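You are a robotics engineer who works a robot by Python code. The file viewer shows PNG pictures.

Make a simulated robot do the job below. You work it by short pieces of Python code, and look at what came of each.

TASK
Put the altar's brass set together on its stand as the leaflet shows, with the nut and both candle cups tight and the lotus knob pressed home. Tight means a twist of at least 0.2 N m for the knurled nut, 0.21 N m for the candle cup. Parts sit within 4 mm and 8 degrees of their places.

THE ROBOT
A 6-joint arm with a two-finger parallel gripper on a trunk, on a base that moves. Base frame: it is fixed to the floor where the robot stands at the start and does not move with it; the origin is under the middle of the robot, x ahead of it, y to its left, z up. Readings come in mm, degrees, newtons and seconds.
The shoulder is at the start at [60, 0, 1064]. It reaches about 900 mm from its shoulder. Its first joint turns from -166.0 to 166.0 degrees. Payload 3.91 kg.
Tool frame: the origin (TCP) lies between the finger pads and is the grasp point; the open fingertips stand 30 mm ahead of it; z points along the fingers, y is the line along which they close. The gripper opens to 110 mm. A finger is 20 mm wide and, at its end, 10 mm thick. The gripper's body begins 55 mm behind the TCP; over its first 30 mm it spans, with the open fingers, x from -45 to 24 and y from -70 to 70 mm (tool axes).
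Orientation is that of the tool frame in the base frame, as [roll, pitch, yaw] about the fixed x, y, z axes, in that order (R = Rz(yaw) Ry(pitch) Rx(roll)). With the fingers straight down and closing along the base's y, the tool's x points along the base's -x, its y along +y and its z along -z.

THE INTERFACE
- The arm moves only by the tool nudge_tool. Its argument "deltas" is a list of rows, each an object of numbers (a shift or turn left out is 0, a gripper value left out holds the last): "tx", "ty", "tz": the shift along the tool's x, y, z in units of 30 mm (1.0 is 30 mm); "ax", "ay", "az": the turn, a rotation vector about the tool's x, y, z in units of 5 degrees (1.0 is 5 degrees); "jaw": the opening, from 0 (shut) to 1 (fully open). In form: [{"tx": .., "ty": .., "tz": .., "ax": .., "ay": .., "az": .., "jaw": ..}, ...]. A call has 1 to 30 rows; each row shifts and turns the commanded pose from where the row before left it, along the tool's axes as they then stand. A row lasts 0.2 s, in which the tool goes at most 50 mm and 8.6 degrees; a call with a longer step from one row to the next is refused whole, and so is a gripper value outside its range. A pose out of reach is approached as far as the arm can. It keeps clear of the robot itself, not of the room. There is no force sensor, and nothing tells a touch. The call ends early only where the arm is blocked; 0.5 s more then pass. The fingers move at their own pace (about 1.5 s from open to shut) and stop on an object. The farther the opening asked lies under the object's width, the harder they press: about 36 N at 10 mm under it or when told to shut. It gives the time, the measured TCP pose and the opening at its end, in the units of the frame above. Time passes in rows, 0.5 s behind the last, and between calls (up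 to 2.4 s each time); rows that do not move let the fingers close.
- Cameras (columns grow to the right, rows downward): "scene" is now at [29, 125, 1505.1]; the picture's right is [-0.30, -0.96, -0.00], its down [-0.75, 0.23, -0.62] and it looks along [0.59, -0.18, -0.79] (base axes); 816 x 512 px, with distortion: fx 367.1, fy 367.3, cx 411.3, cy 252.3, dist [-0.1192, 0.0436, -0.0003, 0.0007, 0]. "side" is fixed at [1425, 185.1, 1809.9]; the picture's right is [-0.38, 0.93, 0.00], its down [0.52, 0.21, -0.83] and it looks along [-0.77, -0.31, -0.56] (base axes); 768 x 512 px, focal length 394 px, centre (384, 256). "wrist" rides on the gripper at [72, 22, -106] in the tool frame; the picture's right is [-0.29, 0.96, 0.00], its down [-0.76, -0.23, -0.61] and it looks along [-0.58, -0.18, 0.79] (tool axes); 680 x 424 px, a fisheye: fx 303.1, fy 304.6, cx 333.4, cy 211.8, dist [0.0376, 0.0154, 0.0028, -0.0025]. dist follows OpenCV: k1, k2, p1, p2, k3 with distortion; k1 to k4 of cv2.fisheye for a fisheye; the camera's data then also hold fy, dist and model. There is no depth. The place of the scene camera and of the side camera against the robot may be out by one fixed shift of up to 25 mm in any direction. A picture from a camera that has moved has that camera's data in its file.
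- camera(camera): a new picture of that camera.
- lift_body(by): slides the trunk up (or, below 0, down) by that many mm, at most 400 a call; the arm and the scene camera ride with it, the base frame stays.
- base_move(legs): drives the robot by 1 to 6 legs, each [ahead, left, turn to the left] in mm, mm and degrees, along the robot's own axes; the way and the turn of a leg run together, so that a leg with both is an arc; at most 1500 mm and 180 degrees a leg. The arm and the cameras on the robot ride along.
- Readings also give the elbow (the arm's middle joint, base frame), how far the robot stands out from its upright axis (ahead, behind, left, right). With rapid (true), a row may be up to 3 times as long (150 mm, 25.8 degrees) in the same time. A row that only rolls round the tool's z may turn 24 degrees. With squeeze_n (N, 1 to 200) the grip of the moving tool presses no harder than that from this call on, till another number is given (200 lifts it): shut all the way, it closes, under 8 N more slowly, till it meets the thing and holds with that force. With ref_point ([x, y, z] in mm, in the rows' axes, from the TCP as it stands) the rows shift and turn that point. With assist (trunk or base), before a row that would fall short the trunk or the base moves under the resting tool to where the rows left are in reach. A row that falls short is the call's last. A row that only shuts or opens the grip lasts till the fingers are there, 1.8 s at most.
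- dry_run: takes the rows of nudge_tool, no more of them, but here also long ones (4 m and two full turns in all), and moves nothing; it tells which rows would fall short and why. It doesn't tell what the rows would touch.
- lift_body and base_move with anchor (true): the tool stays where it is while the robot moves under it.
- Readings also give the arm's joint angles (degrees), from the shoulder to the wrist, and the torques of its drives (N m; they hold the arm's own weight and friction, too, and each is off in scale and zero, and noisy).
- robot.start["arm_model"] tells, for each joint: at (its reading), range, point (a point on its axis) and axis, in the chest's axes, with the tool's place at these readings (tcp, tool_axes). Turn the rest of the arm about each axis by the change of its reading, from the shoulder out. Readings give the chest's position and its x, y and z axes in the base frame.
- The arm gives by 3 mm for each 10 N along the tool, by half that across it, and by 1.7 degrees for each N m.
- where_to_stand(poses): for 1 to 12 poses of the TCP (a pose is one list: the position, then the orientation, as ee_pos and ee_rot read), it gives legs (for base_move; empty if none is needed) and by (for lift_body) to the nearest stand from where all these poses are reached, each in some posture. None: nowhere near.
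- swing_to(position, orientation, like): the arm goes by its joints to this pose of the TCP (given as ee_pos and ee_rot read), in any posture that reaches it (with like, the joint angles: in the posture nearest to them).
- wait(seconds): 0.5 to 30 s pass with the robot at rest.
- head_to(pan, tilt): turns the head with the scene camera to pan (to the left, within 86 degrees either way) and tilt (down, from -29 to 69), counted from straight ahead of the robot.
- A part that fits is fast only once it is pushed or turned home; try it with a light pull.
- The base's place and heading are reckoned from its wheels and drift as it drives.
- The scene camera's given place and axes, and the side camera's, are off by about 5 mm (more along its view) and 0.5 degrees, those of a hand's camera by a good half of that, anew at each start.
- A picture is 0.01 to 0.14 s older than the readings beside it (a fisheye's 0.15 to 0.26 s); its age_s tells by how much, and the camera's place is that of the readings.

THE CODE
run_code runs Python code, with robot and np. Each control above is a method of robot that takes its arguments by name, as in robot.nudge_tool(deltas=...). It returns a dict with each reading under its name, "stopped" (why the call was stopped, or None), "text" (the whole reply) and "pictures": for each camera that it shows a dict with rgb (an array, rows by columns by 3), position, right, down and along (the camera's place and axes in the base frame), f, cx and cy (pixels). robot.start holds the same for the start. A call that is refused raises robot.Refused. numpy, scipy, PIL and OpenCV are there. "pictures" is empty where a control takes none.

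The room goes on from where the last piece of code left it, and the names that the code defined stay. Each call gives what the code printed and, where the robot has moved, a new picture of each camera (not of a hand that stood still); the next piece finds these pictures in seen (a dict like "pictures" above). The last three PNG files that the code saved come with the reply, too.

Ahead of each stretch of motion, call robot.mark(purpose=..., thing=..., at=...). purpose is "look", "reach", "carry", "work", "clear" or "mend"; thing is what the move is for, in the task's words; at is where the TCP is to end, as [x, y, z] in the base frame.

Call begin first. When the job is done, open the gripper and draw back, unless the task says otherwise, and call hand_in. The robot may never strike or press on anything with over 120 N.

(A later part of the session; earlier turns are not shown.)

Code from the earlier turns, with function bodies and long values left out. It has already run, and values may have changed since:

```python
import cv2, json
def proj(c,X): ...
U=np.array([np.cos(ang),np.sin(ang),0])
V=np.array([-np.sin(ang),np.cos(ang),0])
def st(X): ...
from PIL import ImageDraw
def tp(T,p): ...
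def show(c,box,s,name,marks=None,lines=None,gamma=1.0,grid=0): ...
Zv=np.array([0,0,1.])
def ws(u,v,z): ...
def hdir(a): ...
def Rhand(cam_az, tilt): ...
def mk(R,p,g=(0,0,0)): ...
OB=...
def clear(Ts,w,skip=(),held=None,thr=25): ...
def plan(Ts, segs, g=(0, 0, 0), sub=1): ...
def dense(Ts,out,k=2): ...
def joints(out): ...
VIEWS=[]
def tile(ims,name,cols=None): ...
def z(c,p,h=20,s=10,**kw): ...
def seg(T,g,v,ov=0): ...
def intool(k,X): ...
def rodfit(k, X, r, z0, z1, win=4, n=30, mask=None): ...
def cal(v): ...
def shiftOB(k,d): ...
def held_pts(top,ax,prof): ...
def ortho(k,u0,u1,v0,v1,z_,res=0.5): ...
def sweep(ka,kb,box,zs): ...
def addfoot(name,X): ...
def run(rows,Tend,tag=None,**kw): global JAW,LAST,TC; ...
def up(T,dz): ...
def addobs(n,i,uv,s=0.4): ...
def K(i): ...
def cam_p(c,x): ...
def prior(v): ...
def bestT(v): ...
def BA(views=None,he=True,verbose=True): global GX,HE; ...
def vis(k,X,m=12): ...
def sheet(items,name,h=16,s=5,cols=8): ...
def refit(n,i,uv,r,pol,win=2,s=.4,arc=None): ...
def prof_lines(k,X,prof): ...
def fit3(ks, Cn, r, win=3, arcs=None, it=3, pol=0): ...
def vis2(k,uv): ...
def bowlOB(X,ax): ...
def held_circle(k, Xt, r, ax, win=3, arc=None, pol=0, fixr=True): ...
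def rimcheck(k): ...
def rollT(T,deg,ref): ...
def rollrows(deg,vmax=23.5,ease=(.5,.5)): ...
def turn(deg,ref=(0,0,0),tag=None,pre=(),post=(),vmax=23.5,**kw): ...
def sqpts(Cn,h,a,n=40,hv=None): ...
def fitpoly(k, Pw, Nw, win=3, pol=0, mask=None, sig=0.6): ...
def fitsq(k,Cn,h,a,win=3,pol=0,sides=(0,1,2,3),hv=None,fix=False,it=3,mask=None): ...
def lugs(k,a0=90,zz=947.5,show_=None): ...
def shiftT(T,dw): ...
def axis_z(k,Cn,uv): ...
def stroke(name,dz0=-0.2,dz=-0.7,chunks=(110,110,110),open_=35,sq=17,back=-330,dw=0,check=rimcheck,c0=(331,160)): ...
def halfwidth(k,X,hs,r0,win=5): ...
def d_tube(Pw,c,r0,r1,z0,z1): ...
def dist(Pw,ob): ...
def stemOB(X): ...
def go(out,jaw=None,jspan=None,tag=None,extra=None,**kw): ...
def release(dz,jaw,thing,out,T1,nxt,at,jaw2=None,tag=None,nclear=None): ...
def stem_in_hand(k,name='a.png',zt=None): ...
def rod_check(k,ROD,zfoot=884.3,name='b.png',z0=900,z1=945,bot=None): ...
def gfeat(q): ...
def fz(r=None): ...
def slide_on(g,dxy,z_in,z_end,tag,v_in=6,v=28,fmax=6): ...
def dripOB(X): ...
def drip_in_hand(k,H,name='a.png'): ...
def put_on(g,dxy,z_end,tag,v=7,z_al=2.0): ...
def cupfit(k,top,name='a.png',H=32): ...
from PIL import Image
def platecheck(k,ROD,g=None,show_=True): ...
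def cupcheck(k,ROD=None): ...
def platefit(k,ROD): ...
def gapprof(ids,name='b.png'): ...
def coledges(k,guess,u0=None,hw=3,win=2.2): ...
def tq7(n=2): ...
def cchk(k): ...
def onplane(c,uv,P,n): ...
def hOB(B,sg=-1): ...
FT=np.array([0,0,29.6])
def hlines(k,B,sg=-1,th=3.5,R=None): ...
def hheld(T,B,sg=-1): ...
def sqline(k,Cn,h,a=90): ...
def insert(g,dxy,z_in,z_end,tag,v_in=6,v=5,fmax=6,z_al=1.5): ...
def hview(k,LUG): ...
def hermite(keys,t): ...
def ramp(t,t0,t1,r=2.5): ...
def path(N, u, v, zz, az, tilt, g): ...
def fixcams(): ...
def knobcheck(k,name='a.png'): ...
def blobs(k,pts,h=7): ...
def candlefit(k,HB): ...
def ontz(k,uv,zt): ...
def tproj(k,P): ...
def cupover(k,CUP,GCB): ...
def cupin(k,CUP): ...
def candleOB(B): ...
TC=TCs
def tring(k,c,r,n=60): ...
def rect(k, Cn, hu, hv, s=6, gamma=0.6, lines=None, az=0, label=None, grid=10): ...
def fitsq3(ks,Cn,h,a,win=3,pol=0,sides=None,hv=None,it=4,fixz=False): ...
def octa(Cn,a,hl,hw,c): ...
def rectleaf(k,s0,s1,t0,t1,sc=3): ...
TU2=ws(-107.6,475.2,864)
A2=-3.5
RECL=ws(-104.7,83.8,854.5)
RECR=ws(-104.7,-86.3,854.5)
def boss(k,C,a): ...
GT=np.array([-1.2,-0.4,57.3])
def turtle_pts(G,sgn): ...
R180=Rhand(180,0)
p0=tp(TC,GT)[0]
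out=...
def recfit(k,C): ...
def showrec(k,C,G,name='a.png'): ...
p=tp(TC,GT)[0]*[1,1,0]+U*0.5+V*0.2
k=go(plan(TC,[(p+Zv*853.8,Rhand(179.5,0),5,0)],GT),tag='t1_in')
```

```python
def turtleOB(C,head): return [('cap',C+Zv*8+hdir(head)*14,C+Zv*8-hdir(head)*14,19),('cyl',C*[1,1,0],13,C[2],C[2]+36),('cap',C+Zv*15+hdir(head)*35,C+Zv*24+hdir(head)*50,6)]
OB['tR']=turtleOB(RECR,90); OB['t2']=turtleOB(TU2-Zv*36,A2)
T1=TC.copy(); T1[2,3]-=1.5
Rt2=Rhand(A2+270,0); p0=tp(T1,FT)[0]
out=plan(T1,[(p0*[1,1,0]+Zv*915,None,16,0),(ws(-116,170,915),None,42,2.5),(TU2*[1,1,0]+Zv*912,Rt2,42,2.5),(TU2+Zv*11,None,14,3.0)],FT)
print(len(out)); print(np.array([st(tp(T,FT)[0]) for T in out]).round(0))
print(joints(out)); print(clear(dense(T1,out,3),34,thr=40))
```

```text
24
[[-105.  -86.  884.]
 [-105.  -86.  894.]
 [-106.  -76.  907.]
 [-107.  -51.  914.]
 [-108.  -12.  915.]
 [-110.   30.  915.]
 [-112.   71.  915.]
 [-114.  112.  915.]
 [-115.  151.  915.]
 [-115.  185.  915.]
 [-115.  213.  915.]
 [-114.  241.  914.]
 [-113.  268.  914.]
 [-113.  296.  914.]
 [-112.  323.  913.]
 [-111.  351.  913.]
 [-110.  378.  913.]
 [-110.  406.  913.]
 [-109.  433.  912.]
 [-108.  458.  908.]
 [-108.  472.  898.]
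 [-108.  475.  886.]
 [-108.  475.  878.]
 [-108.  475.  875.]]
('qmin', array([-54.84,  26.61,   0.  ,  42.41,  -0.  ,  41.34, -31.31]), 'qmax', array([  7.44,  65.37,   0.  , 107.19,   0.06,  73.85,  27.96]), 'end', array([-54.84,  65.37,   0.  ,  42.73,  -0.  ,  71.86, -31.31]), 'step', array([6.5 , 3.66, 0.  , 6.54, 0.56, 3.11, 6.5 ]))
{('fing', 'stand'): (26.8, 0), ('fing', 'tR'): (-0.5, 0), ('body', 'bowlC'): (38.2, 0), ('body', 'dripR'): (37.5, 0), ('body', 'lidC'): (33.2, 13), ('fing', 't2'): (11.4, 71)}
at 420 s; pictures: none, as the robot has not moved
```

```python
k=release(1.5,34,'turtle',out,T1,'turtle',mk(Rt2,TU2-Zv*9,FT)[:3,3],tag='t2_pre')
fi,fo=boss(k,TU2,A2)
C0=fo['C']*[1,1,0]+Zv*828
tile([rect(k,fo['C'],22,22,16,az=A2,lines=[sqpts(fi['C'],fi['r'],fi['a']),(sqpts(fo['C'],fo['r'],fo['a']),1)]),z(k,(335,145),70,5,gamma=.7,lines=[proj(k,octa(C0,A2,31.5,20,8)),proj(k,sqpts(fo['C']-Zv*12,9.3,A2))])],'a.png')
```

```text
t 420.6 stopped None w 34.1 err ([-0.33, 1.08, -1.2], [-0.4, 0.2, 0.2]) q [7.0, 31.9, 0.0, 107.2, -0.6, 41.0, -5.8] tq [0.41, -12.54, -0.09, -4.34, 0.19, -0.06, 0.11] chest [185.9, -84.9, 1064.0]
t 426.3 stopped None w 34.1 err ([-4.05, 2.06, -1.8], [-0.1, 0.01, 0.3]) q [-55.1, 65.0, 0.0, 43.5, 0.0, 71.4, -31.3] tq [0.84, -23.46, 0.06, -6.79, 0.23, -0.04, 0.06] chest [186.4, -83.9, 1062.7]
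 view 131 t2_pre cam-cmd ([-3.19, 1.83, 0.01], [0.01, 0.0, 0.21])
inner [-105.61  475.45  864.  ] 6.8 -3.5 0.04 outer [-105.6   475.46  864.  ] 9.21 -3.2 0.11 tool [-0.   -3.31 40.6 ] [-0.01 -3.32 40.6 ]
at 426 s; pictures: scene, wrist, side, a.png
```

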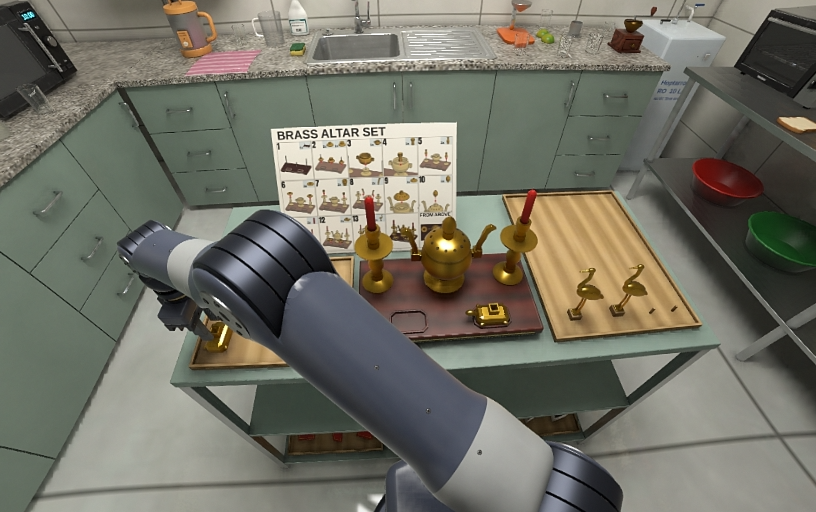

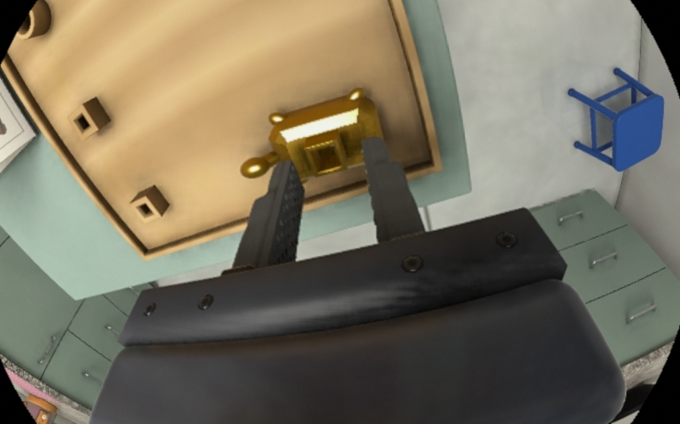

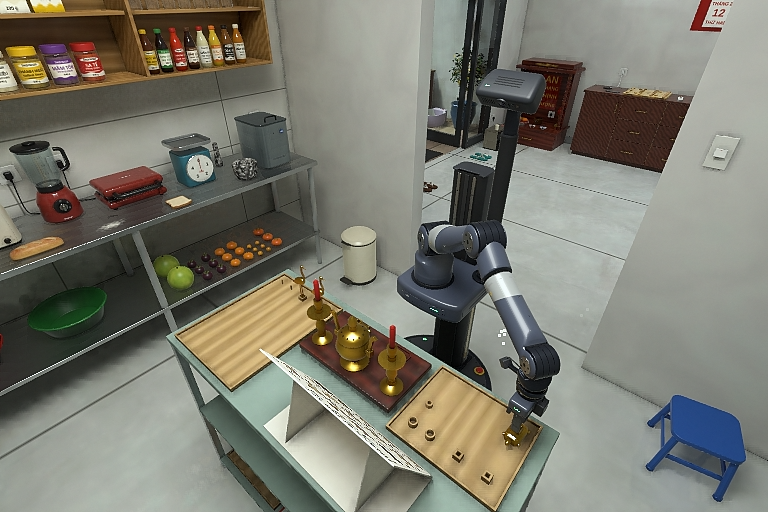

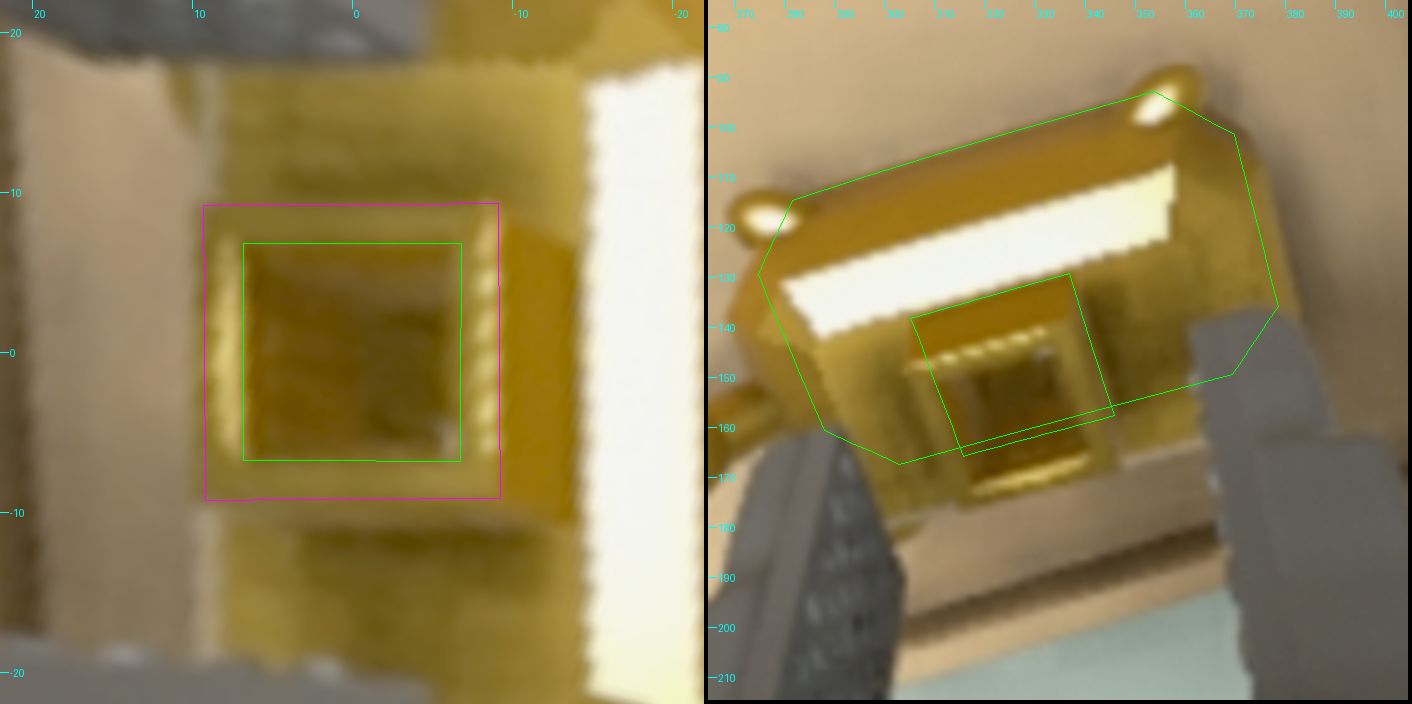

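```python
Cb=fo['C']
off=k['T'][:3,3]-TC[:3,3]
tg=Cb-Zv*9.3-0.7*off-k['T'][:3,1]*-0.4
Rg=Rhand(A2+270-0.1,0)
robot.mark(purpose='reach',thing='turtle',at=mk(Rg,tg,FT)[:3,3].tolist())
k=go(plan(TC,[(tg,Rg,10,0)],FT),tag='t2_grip',extra=[{},{'jaw':0},{}],squeeze_n=36)
print(fz())
fi,fo=boss(k,Cb,A2)
tile([z(K(128),(335,155),70,5,gamma=.7),z(k,(335,155),70,5,gamma=.7,lines=[proj(k,octa(tp(k['T'],GT)[0],A2,31.5,20,8))])],'a.png'); print(st(k['T'][:3,3]))
```

```text
t 428.4 stopped None w 18.6 err ([-3.39, 0.09, -2.1], [-0.1, 0.01, 0.4]) q [-54.9, 66.9, 0.0, 43.7, 0.0, 69.5, -31.5] tq [0.75, -23.65, 0.01, -7.29, 0.29, 0.0, 0.07] chest [186.4, -83.9, 1062.6]
 view 132 t2_grip cam-cmd ([-4.06, 0.64, -0.99], [-0.01, -0.04, 0.28])
0.6
inner [-105.55  476.14  864.  ] 7.33 -3.5 0.07 outer [-105.43  476.31  864.  ] 8.8 -3.1 0.1 tool [-1.29 -0.81 20.01] [-1.47 -0.93 20.01]
[-106.44  474.91  884.01]
at 428 s; pictures: scene, wrist, side, a.png
```

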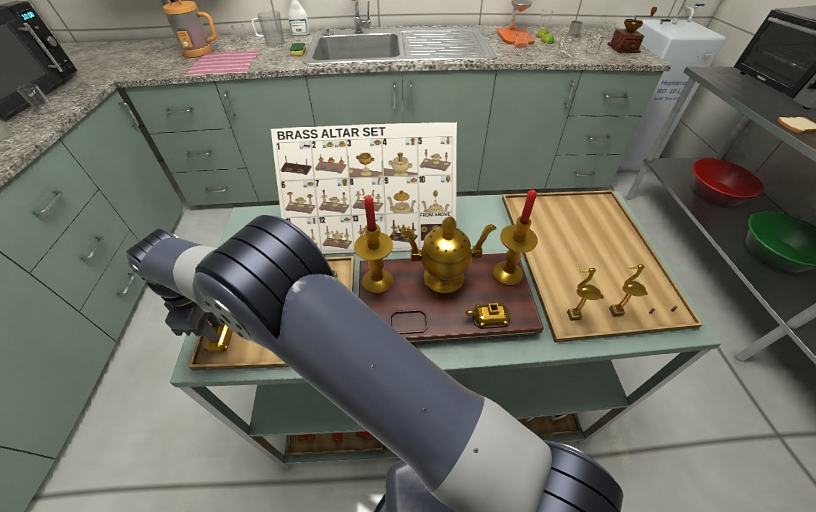

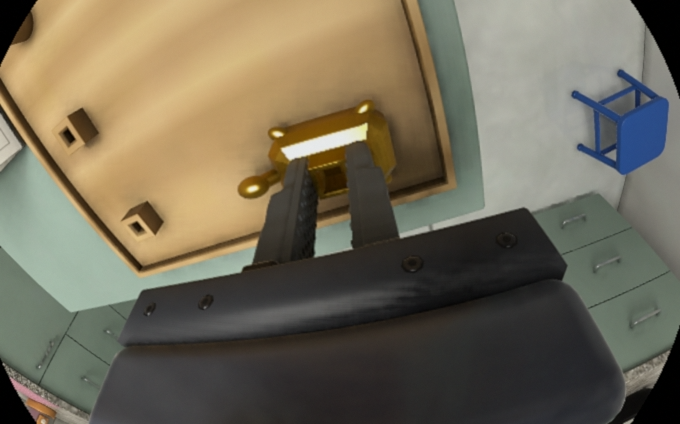

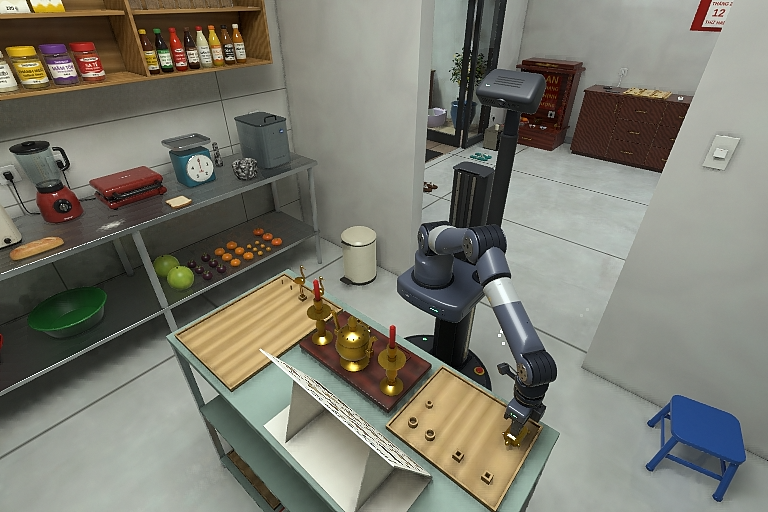

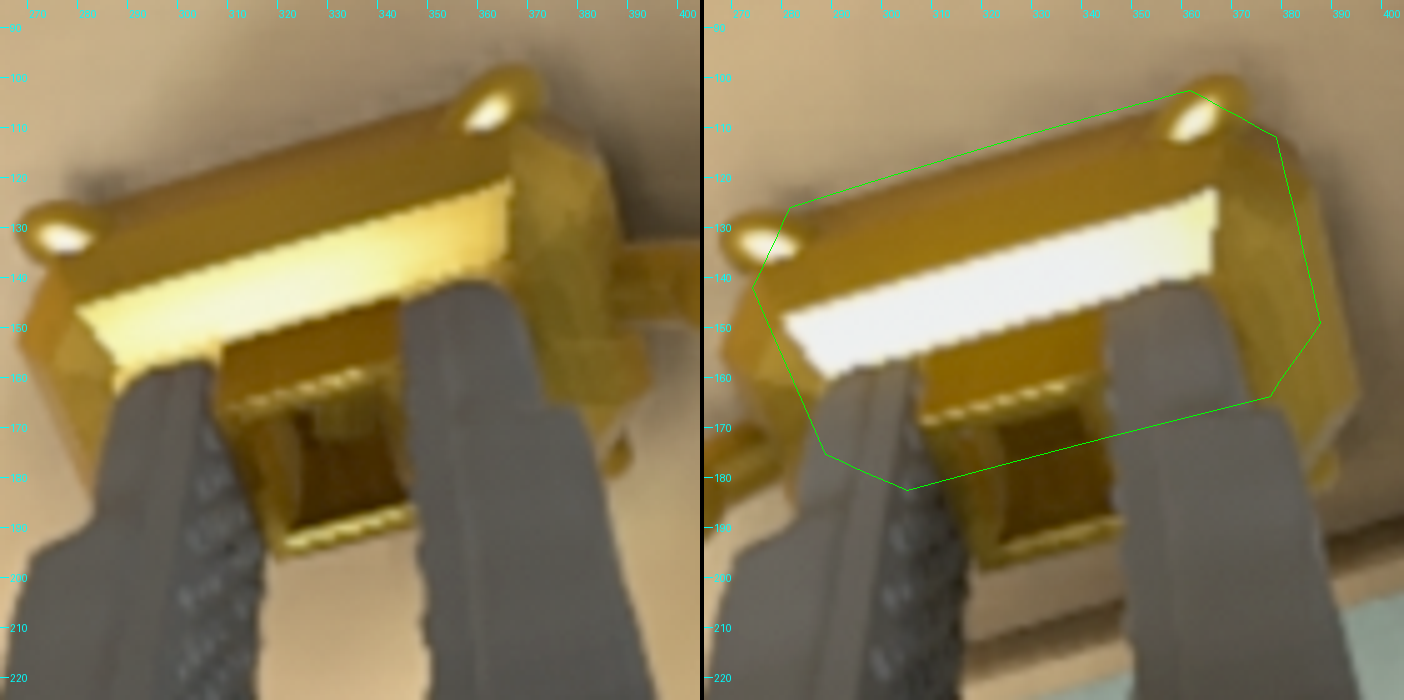

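```python
GT2=np.array([-1.5,-0.4,56.2]); OB.pop('t2')
R179=Rhand(179.5,0)
p0=tp(TC,GT2)[0]
out=plan(TC,[(p0*[1,1,0]+Zv*886,None,20,0),(ws(-112,170,886),R179,40,3.3),(ws(-104.5,83.8,884),None,30,2.5),(RECL+Zv*12+U*.3,None,10,2.2)],GT2)
print(len(out)); print(np.array([st(tp(T,GT2)[0]) for T in out]).round(0))
cl=clear(dense(TC,out,3),18.4,held=turtle_pts(GT2,-1),thr=40); print(cl)
assert min(v[0] for kk_,v in cl.items() if kk_[1] not in('table','stand'))>20 and cl[('held','stand')][0]>10
robot.mark(purpose='carry',thing='turtle',at=mk(R179,RECL,GT2)[:3,3].tolist())
k=go(out,tag='t2_over',extra=[{},{}]); print(fz())
showrec(k,RECL,GT2)
```

```text
20
[[-105.  477.  832.]
 [-105.  477.  844.]
 [-105.  473.  862.]
 [-105.  458.  877.]
 [-106.  432.  885.]
 [-106.  405.  886.]
 [-107.  377.  886.]
 [-108.  349.  886.]
 [-108.  322.  886.]
 [-109.  294.  886.]
 [-110.  266.  886.]
 [-110.  238.  886.]
 [-111.  211.  886.]
 [-111.  183.  886.]
 [-110.  154.  886.]
 [-108.  125.  885.]
 [-106.  100.  883.]
 [-105.   86.  877.]
 [-104.   84.  869.]
 [-104.   84.  866.]]
{('fing', 'table'): (28.6, 0), ('held', 'table'): (2.4, 0), ('held', 'stand'): (12.5, 59), ('body', 'dripL'): (37.7, 48), ('body', 'lidC'): (39.3, 59), ('fing', 'stand'): (38.7, 59)}
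t 432.9 stopped None w 18.6 err ([-2.08, 0.88, -1.3], [-0.2, 0.0, 0.4]) q [-19.0, 31.9, 0.0, 103.9, 0.0, 44.3, 19.4] tq [0.67, -14.89, -0.06, -5.71, 0.22, 0.04, 0.14] chest [185.3, -83.9, 1063.3]
 view 133 t2_over cam-cmd ([-3.48, 1.64, -1.17], [-0.04, -0.01, 0.41])
-4.0
bottom [-105.3   83.9  866.4]
at 433 s; pictures: scene, wrist, side, a.png
```

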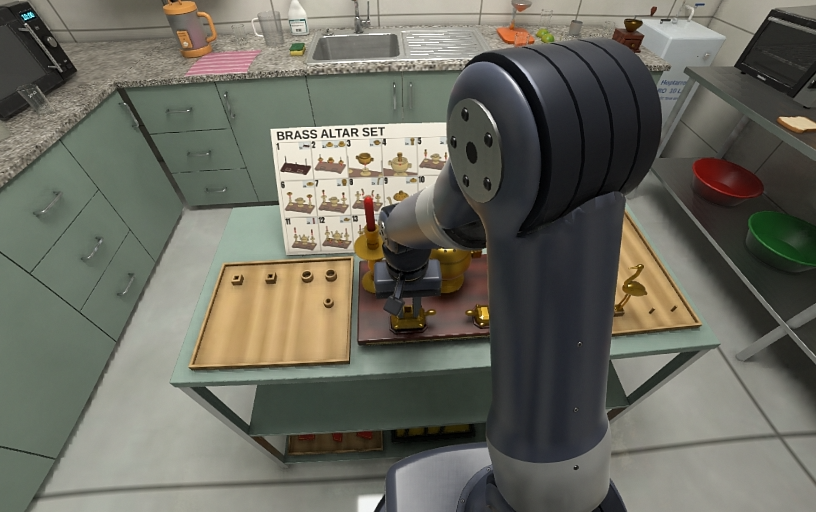

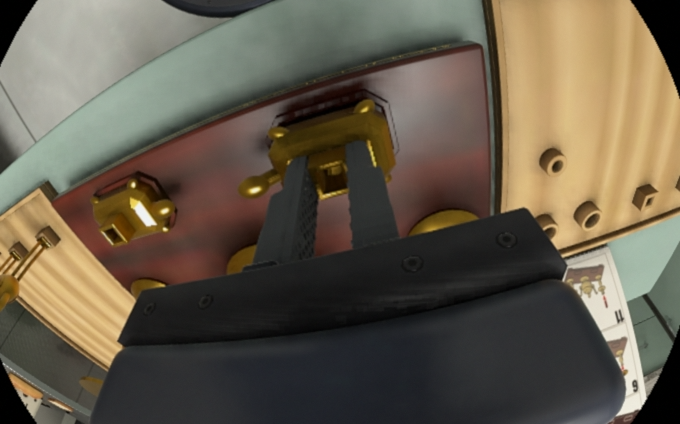

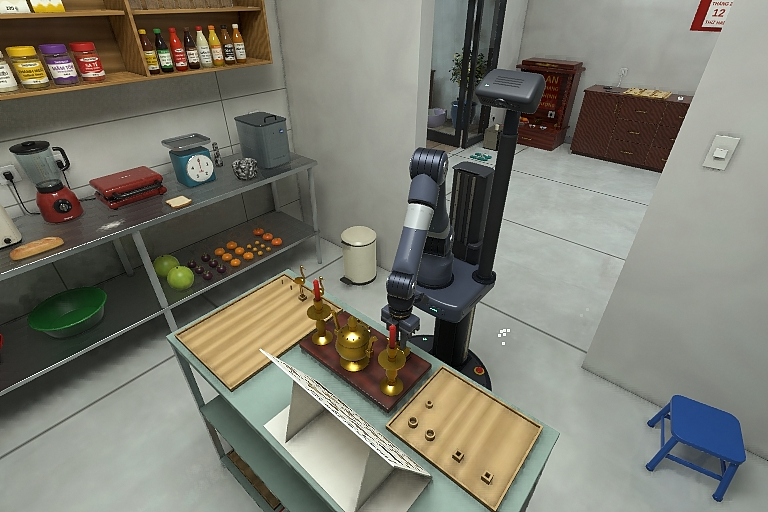

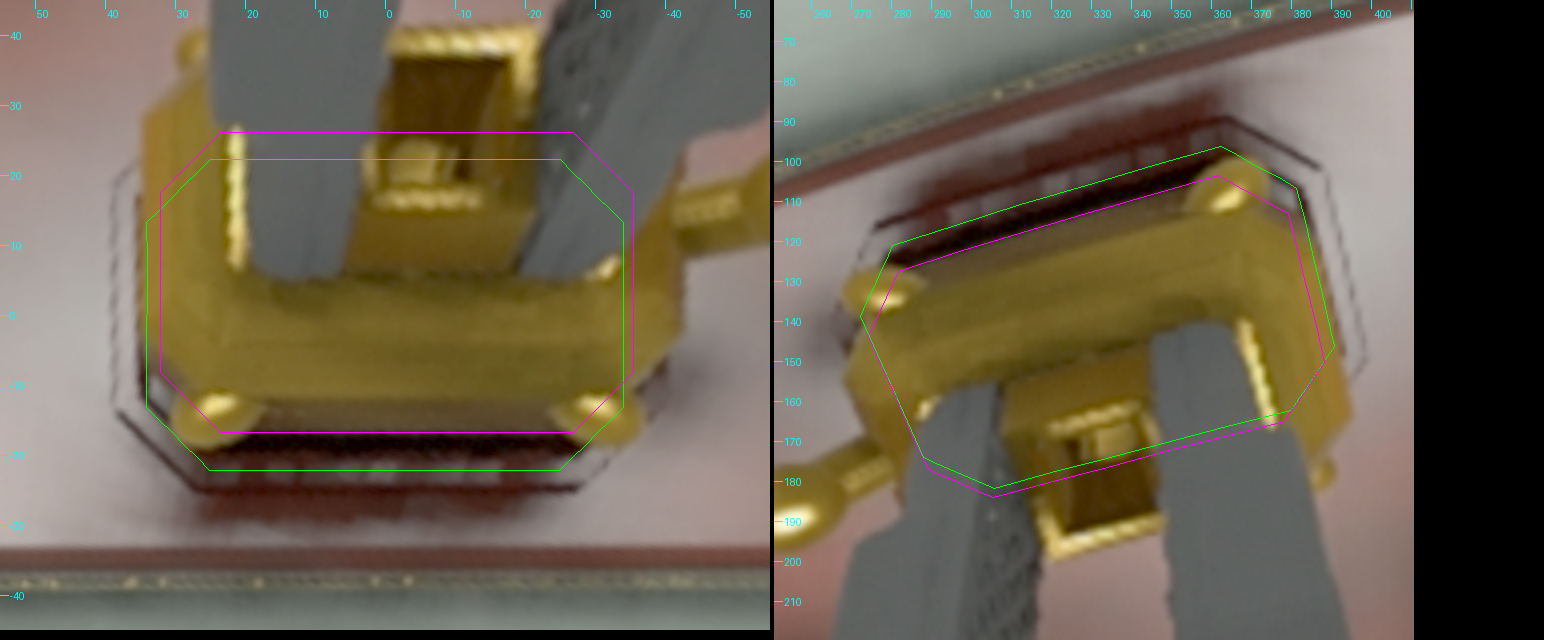

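```python
p=tp(TC,GT2)[0]*[1,1,0]+U*1.7-V*0.4
k=go(plan(TC,[(p+Zv*864,None,4,0),(p+Zv*854,None,5,0.9)],GT2),tag='t2_in'); print(fz())
showrec(k,RECL,GT2)
```

```text
t 434.4 stopped None w 18.6 err ([-2.42, 1.31, 0.7], [0.1, 0.2, 0.5]) q [-18.7, 33.7, 0.0, 103.7, 0.3, 42.7, 18.9] tq [1.53, -14.32, 0.07, -5.67, 0.14, -0.44, 0.1] chest [185.0, -83.8, 1063.4]
 view 134 t2_in cam-cmd ([-2.89, 0.06, 1.41], [-0.04, 0.09, 0.46])
-1.5
bottom [-103.7   83.3  854.9]
at 434 s; pictures: scene, wrist, side, a.png
```

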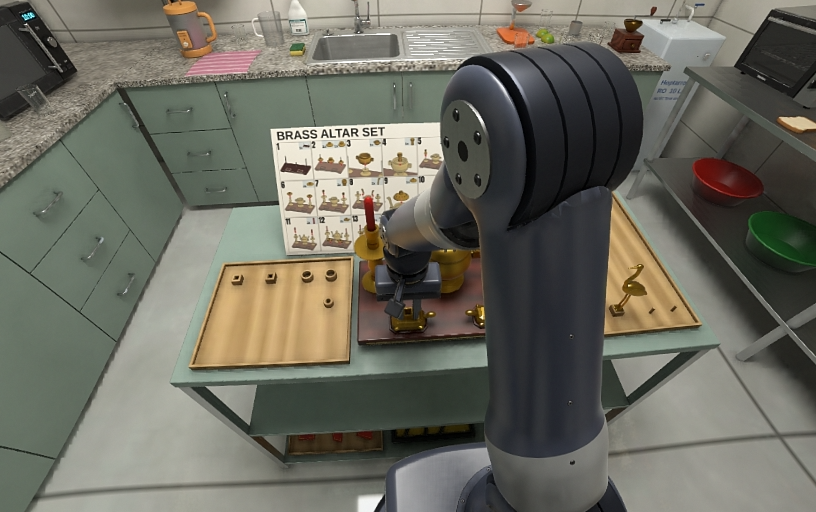

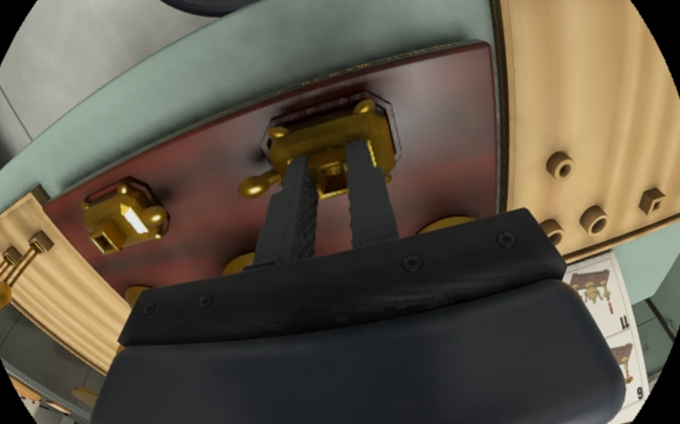

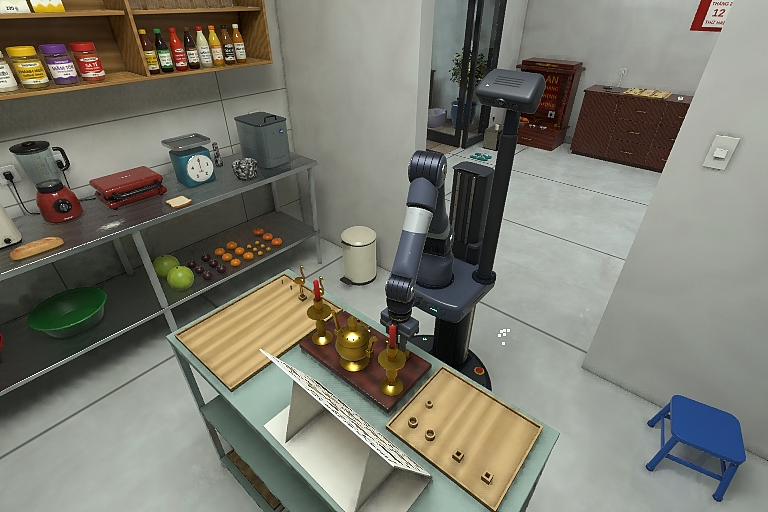

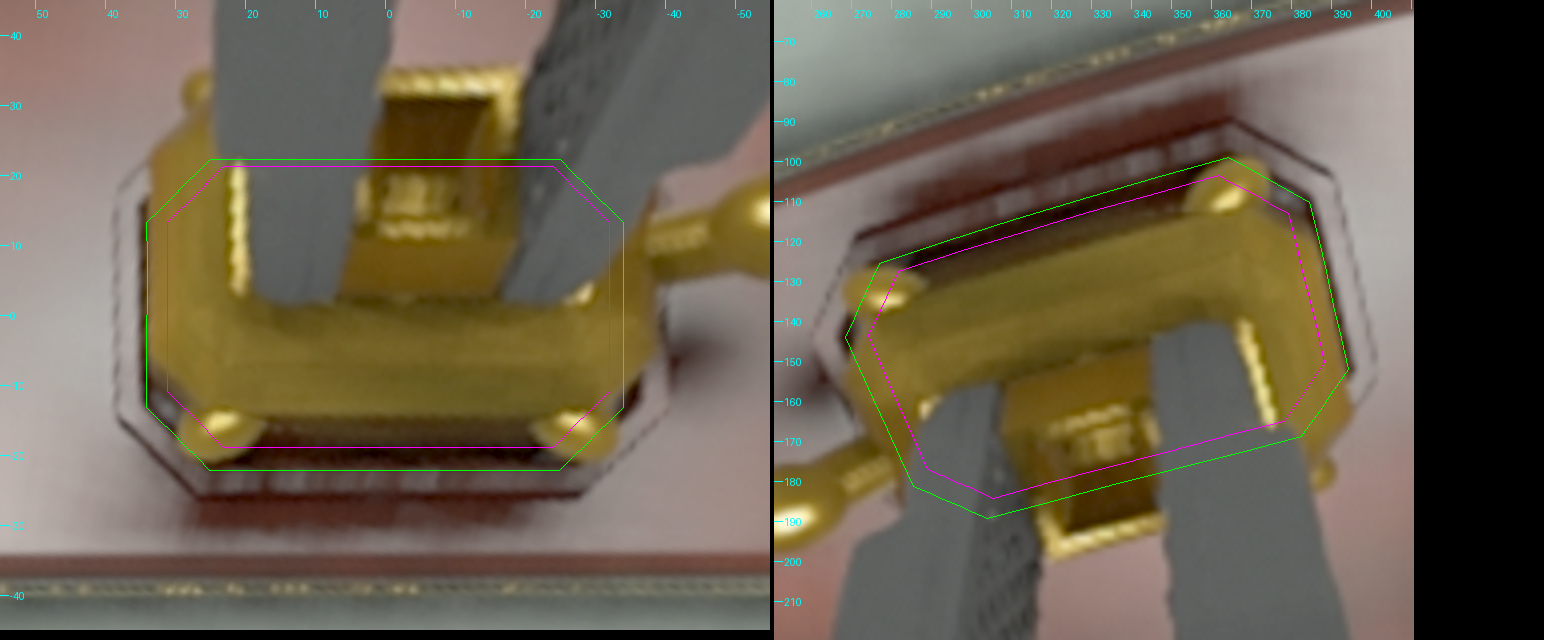

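```python
def rectv(k,Cn,az,hw,z0,z1,s=4,gamma=.7,lines=None,label=None,grid=10):
    # elevation on the vertical plane through Cn along az (az points to the picture's left)
    e=hdir(az); a=np.arange(z1,z0,-1/s)-.5/s; b=np.arange(hw,-hw,-1/s)-.5/s; C0=np.array(Cn)*[1,1,0]; n=np.cross(e,Zv)
    P=C0+a[:,None,None]*Zv+b[None,:,None]*e; uv=proj(k,P.reshape(-1,3)).reshape(len(a),len(b),2).astype(np.float32)
    im=cv2.remap(k['rgb'],uv[...,0],uv[...,1],cv2.INTER_CUBIC); im=Image.fromarray((255*(im/255.)**gamma).astype(np.uint8)); d=ImageDraw.Draw(im)
    for g_ in range(-200,201,grid):
        if abs(g_)<hw: X=(hw-g_)*s; d.line([(X,0),(X,8)],fill=(0,255,255)); d.text((X+2,8),str(g_),fill=(0,255,255))
    for g_ in range(700,1300,grid):
        if z0<g_<z1: Y=(z1-g_)*s; d.line([(0,Y),(8,Y)],fill=(0,255,255)); d.text((10,Y-5),str(g_),fill=(0,255,255))
    def f(X):
        X=np.atleast_2d(X); o=np.array(k['position']); X=o+(X-o)*(((C0-o)@n)/((X-o)@n))[:,None]
        return [((hw-y)*s,(z1-x)*s) for x,y in zip(X[:,2],(X-C0)@e)]
    cols=[(0,255,0),(255,0,255),(0,200,255),(255,60,60),(255,255,255)]
    for L in (lines or []):
        ci=0
        if isinstance(L,tuple): L,ci=L
        d.line(f(L),fill=cols[ci])
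    if label is not None: d.text((im.width-60,im.height-14),str(label),fill=(255,255,0))
    return im
CR1=ws(-102,-278,843); CR2=ws(-102,-375,843)
for nm,C in (('c1',CR1),('c2',CR2)):
    L=[]
    for i in range(len(VIEWS)):
        kk=K(i); ok=0
        for zz in (0,75,145):
            P=C+Zv*zz; uv=proj(kk,P)[0]
            ok+=int((P-kk['position'])@kk['along']>0 and 5<uv[0]<675 and 5<uv[1]<420 and vis2(kk,uv))
        if ok>=2: L.append((i,ok,(st(kk['position'])-st(C+Zv*75)).round().astype(int).tolist()))
    print(nm,L)
```

```text
c1 [(0, 2, [-218, -85, 274]), (1, 2, [54, 17, 154]), (3, 3, [100, 104, 270]), (4, 3, [99, 155, 233]), (5, 2, [100, 155, 115]), (8, 3, [99, 395, 275]), (9, 2, [97, 446, 237]), (16, 2, [139, -211, 169]), (17, 2, [137, -209, 115]), (24, 2, [170, 244, 191]), (31, 2, [178, 279, 153]), (34, 2, [180, 280, 152]), (38, 2, [179, 279, 151]), (49, 3, [81, 203, 268]), (50, 3, [80, 202, 149]), (56, 3, [85, 120, 249]), (57, 3, [85, 118, 212]), (64, 2, [178, 409, 256]), (79, 3, [44, 466, 217]), (83, 3, [148, 70, 258]), (84, 3, [146, 71, 221]), (85, 2, [178, 114, 219]), (86, 3, [157, 78, 221]), (87, 2, [177, 113, 219]), (88, 3, [157, 77, 219]), (89, 2, [179, 112, 218]), (90, 3, [158, 78, 218]), (91, 2, [178, 113, 217]), (92, 3, [157, 77, 217]), (93, 3, [77, 200, 217]), (106, 2, [32, 289, 239]), (107, 2, [33, 286, 207]), (108, 2, [14, 584, 103]), (109, 2, [16, 582, 63]), (110, 3, [38, 306, 252]), (111, 2, [38, 304, 226]), (112, 2, [37, 305, 222]), (113, 2, [37, 306, 223]), (114, 2, [38, 306, 226]), (115, 3, [95, 642, 153]), (116, 2, [92, 643, 95]), (117, 3, [71, 199, 310]), (118, 3, [71, 200, 268]), (121, 3, [41, 464, 310]), (122, 3, [42, 466, 279]), (123, 3, [42, 466, 294]), (124, 3, [43, 463, 284]), (125, 3, [43, 463, 275]), (126, 3, [42, 464, 262]),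 (129, 3, [-75, 215, 112]), (130, 2, [-74, 216, 99])]
c2 [(0, 2, [-218, 12, 274]), (1, 3, [54, 114, 154]), (2, 2, [64, 111, 90]), (3, 3, [100, 201, 270]), (4, 3, [99, 252, 233]), (6, 2, [40, -120, 147]), (8, 2, [99, 492, 275]), (9, 2, [97, 543, 237]), (16, 3, [139, -114, 169]), (17, 2, [137, -112, 115]), (31, 2, [178, 376, 153]), (34, 2, [180, 377, 152]), (38, 2, [179, 376, 151]), (42, 2, [180, 378, 150]), (47, 3, [-45, -16, 144]), (48, 3, [-33, -9, 93]), (49, 2, [81, 300, 268]), (56, 2, [85, 217, 249]), (57, 2, [85, 215, 212]), (79, 3, [44, 563, 217]), (85, 3, [178, 211, 219]), (86, 2, [157, 175, 221]), (87, 3, [177, 210, 219]), (88, 2, [157, 174, 219]), (89, 3, [179, 209, 218]), (90, 2, [158, 175, 218]), (91, 3, [178, 210, 217]), (92, 2, [157, 174, 217]), (93, 2, [77, 297, 217]), (108, 2, [14, 681, 103]), (109, 2, [16, 679, 63]), (110, 2, [38, 403, 252]), (111, 2, [38, 401, 226]), (112, 2, [37, 402, 222]), (113, 2, [37, 403, 223]), (114, 2, [38, 403, 226]), (115, 3, [95, 739, 153]), (116, 2, [92, 740, 95]), (117, 3, [71, 296, 310]), (118, 3, [71, 297, 268]), (121, 3, [41, 561, 310]), (122, 3, [42, 563, 279]), (123, 3, [42, 563, 294]), (124, 3, [43, 560, 284]), (125, 3, [43, 560, 275]), (126, 3, [42, 561, 262]), (129, 2, [-75, 312, 112]), (130, 2, [-74, 313, 99])]
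at 434 s; pictures: none, as the robot has not moved
```

```python
tile([rectv(K(i),CR1,90,55,820,1005,3.6,label=i) for i in (129,130,83,17)]+[rectv(K(i),CR2,90,55,820,1005,3.6,label=i) for i in (16,17,87,48)],'a.png',4)
tile([show(K(i),None,1.2,None,gamma=.8) for i in (1,17,47,48)],'b.png',2)
```

```text
at 434 s; pictures: a.png, b.png
```

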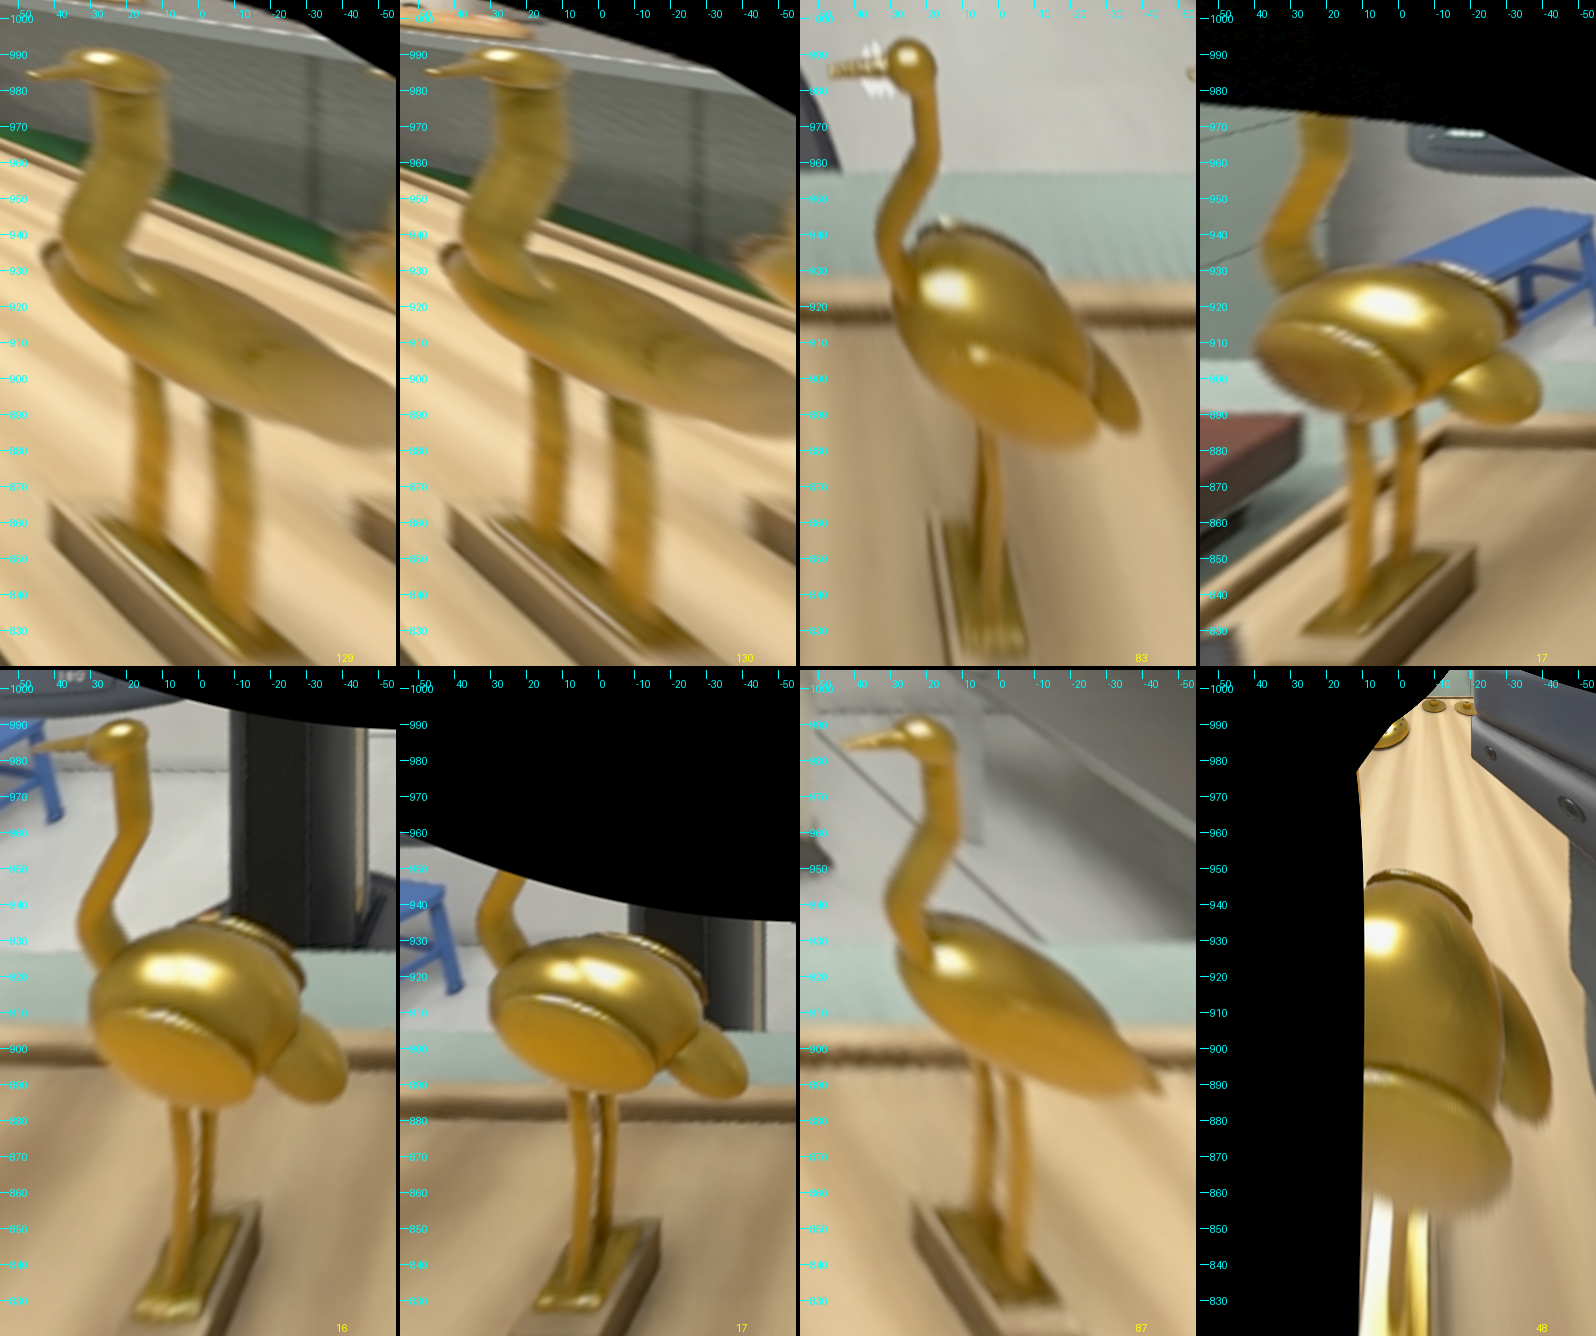

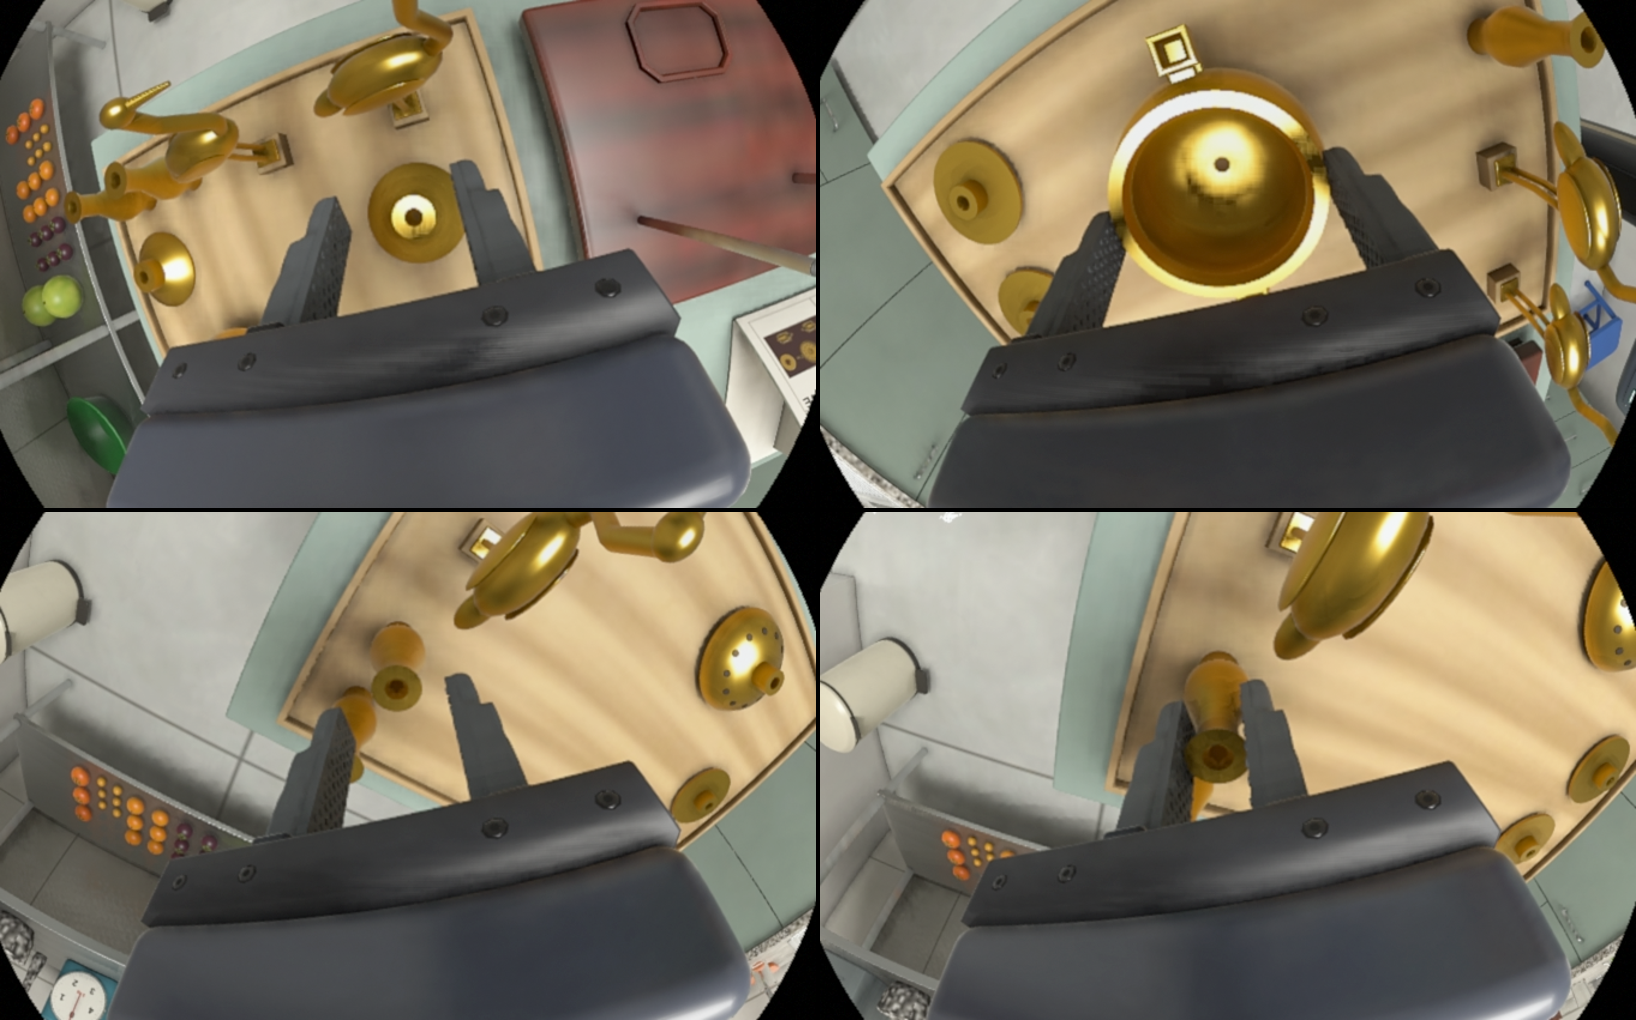

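```python
ims=[]
for i,C in ((1,CR1),(1,CR2),(16,CR2),(17,CR2),(47,CR2),(48,CR2),(83,CR1),(129,CR1)):
    kk=K(i); p=proj(kk,C+Zv*70)[0]; ims.append(z(kk,p,70 if i not in(48,) else 84,3 if i!=48 else 2.5,gamma=.8))
tile(ims,'a.png',4)
ims=[]
for i,C in ((1,CR1),(1,CR2),(16,CR2),(17,CR2),(47,CR2),(17,CR1),(83,CR1),(129,CR1)):
    ims.append(rect(K(i),C,25,25,8,label=i))
tile(ims,'b.png',4)
```

```text
at 434 s; pictures: a.png, b.png
```

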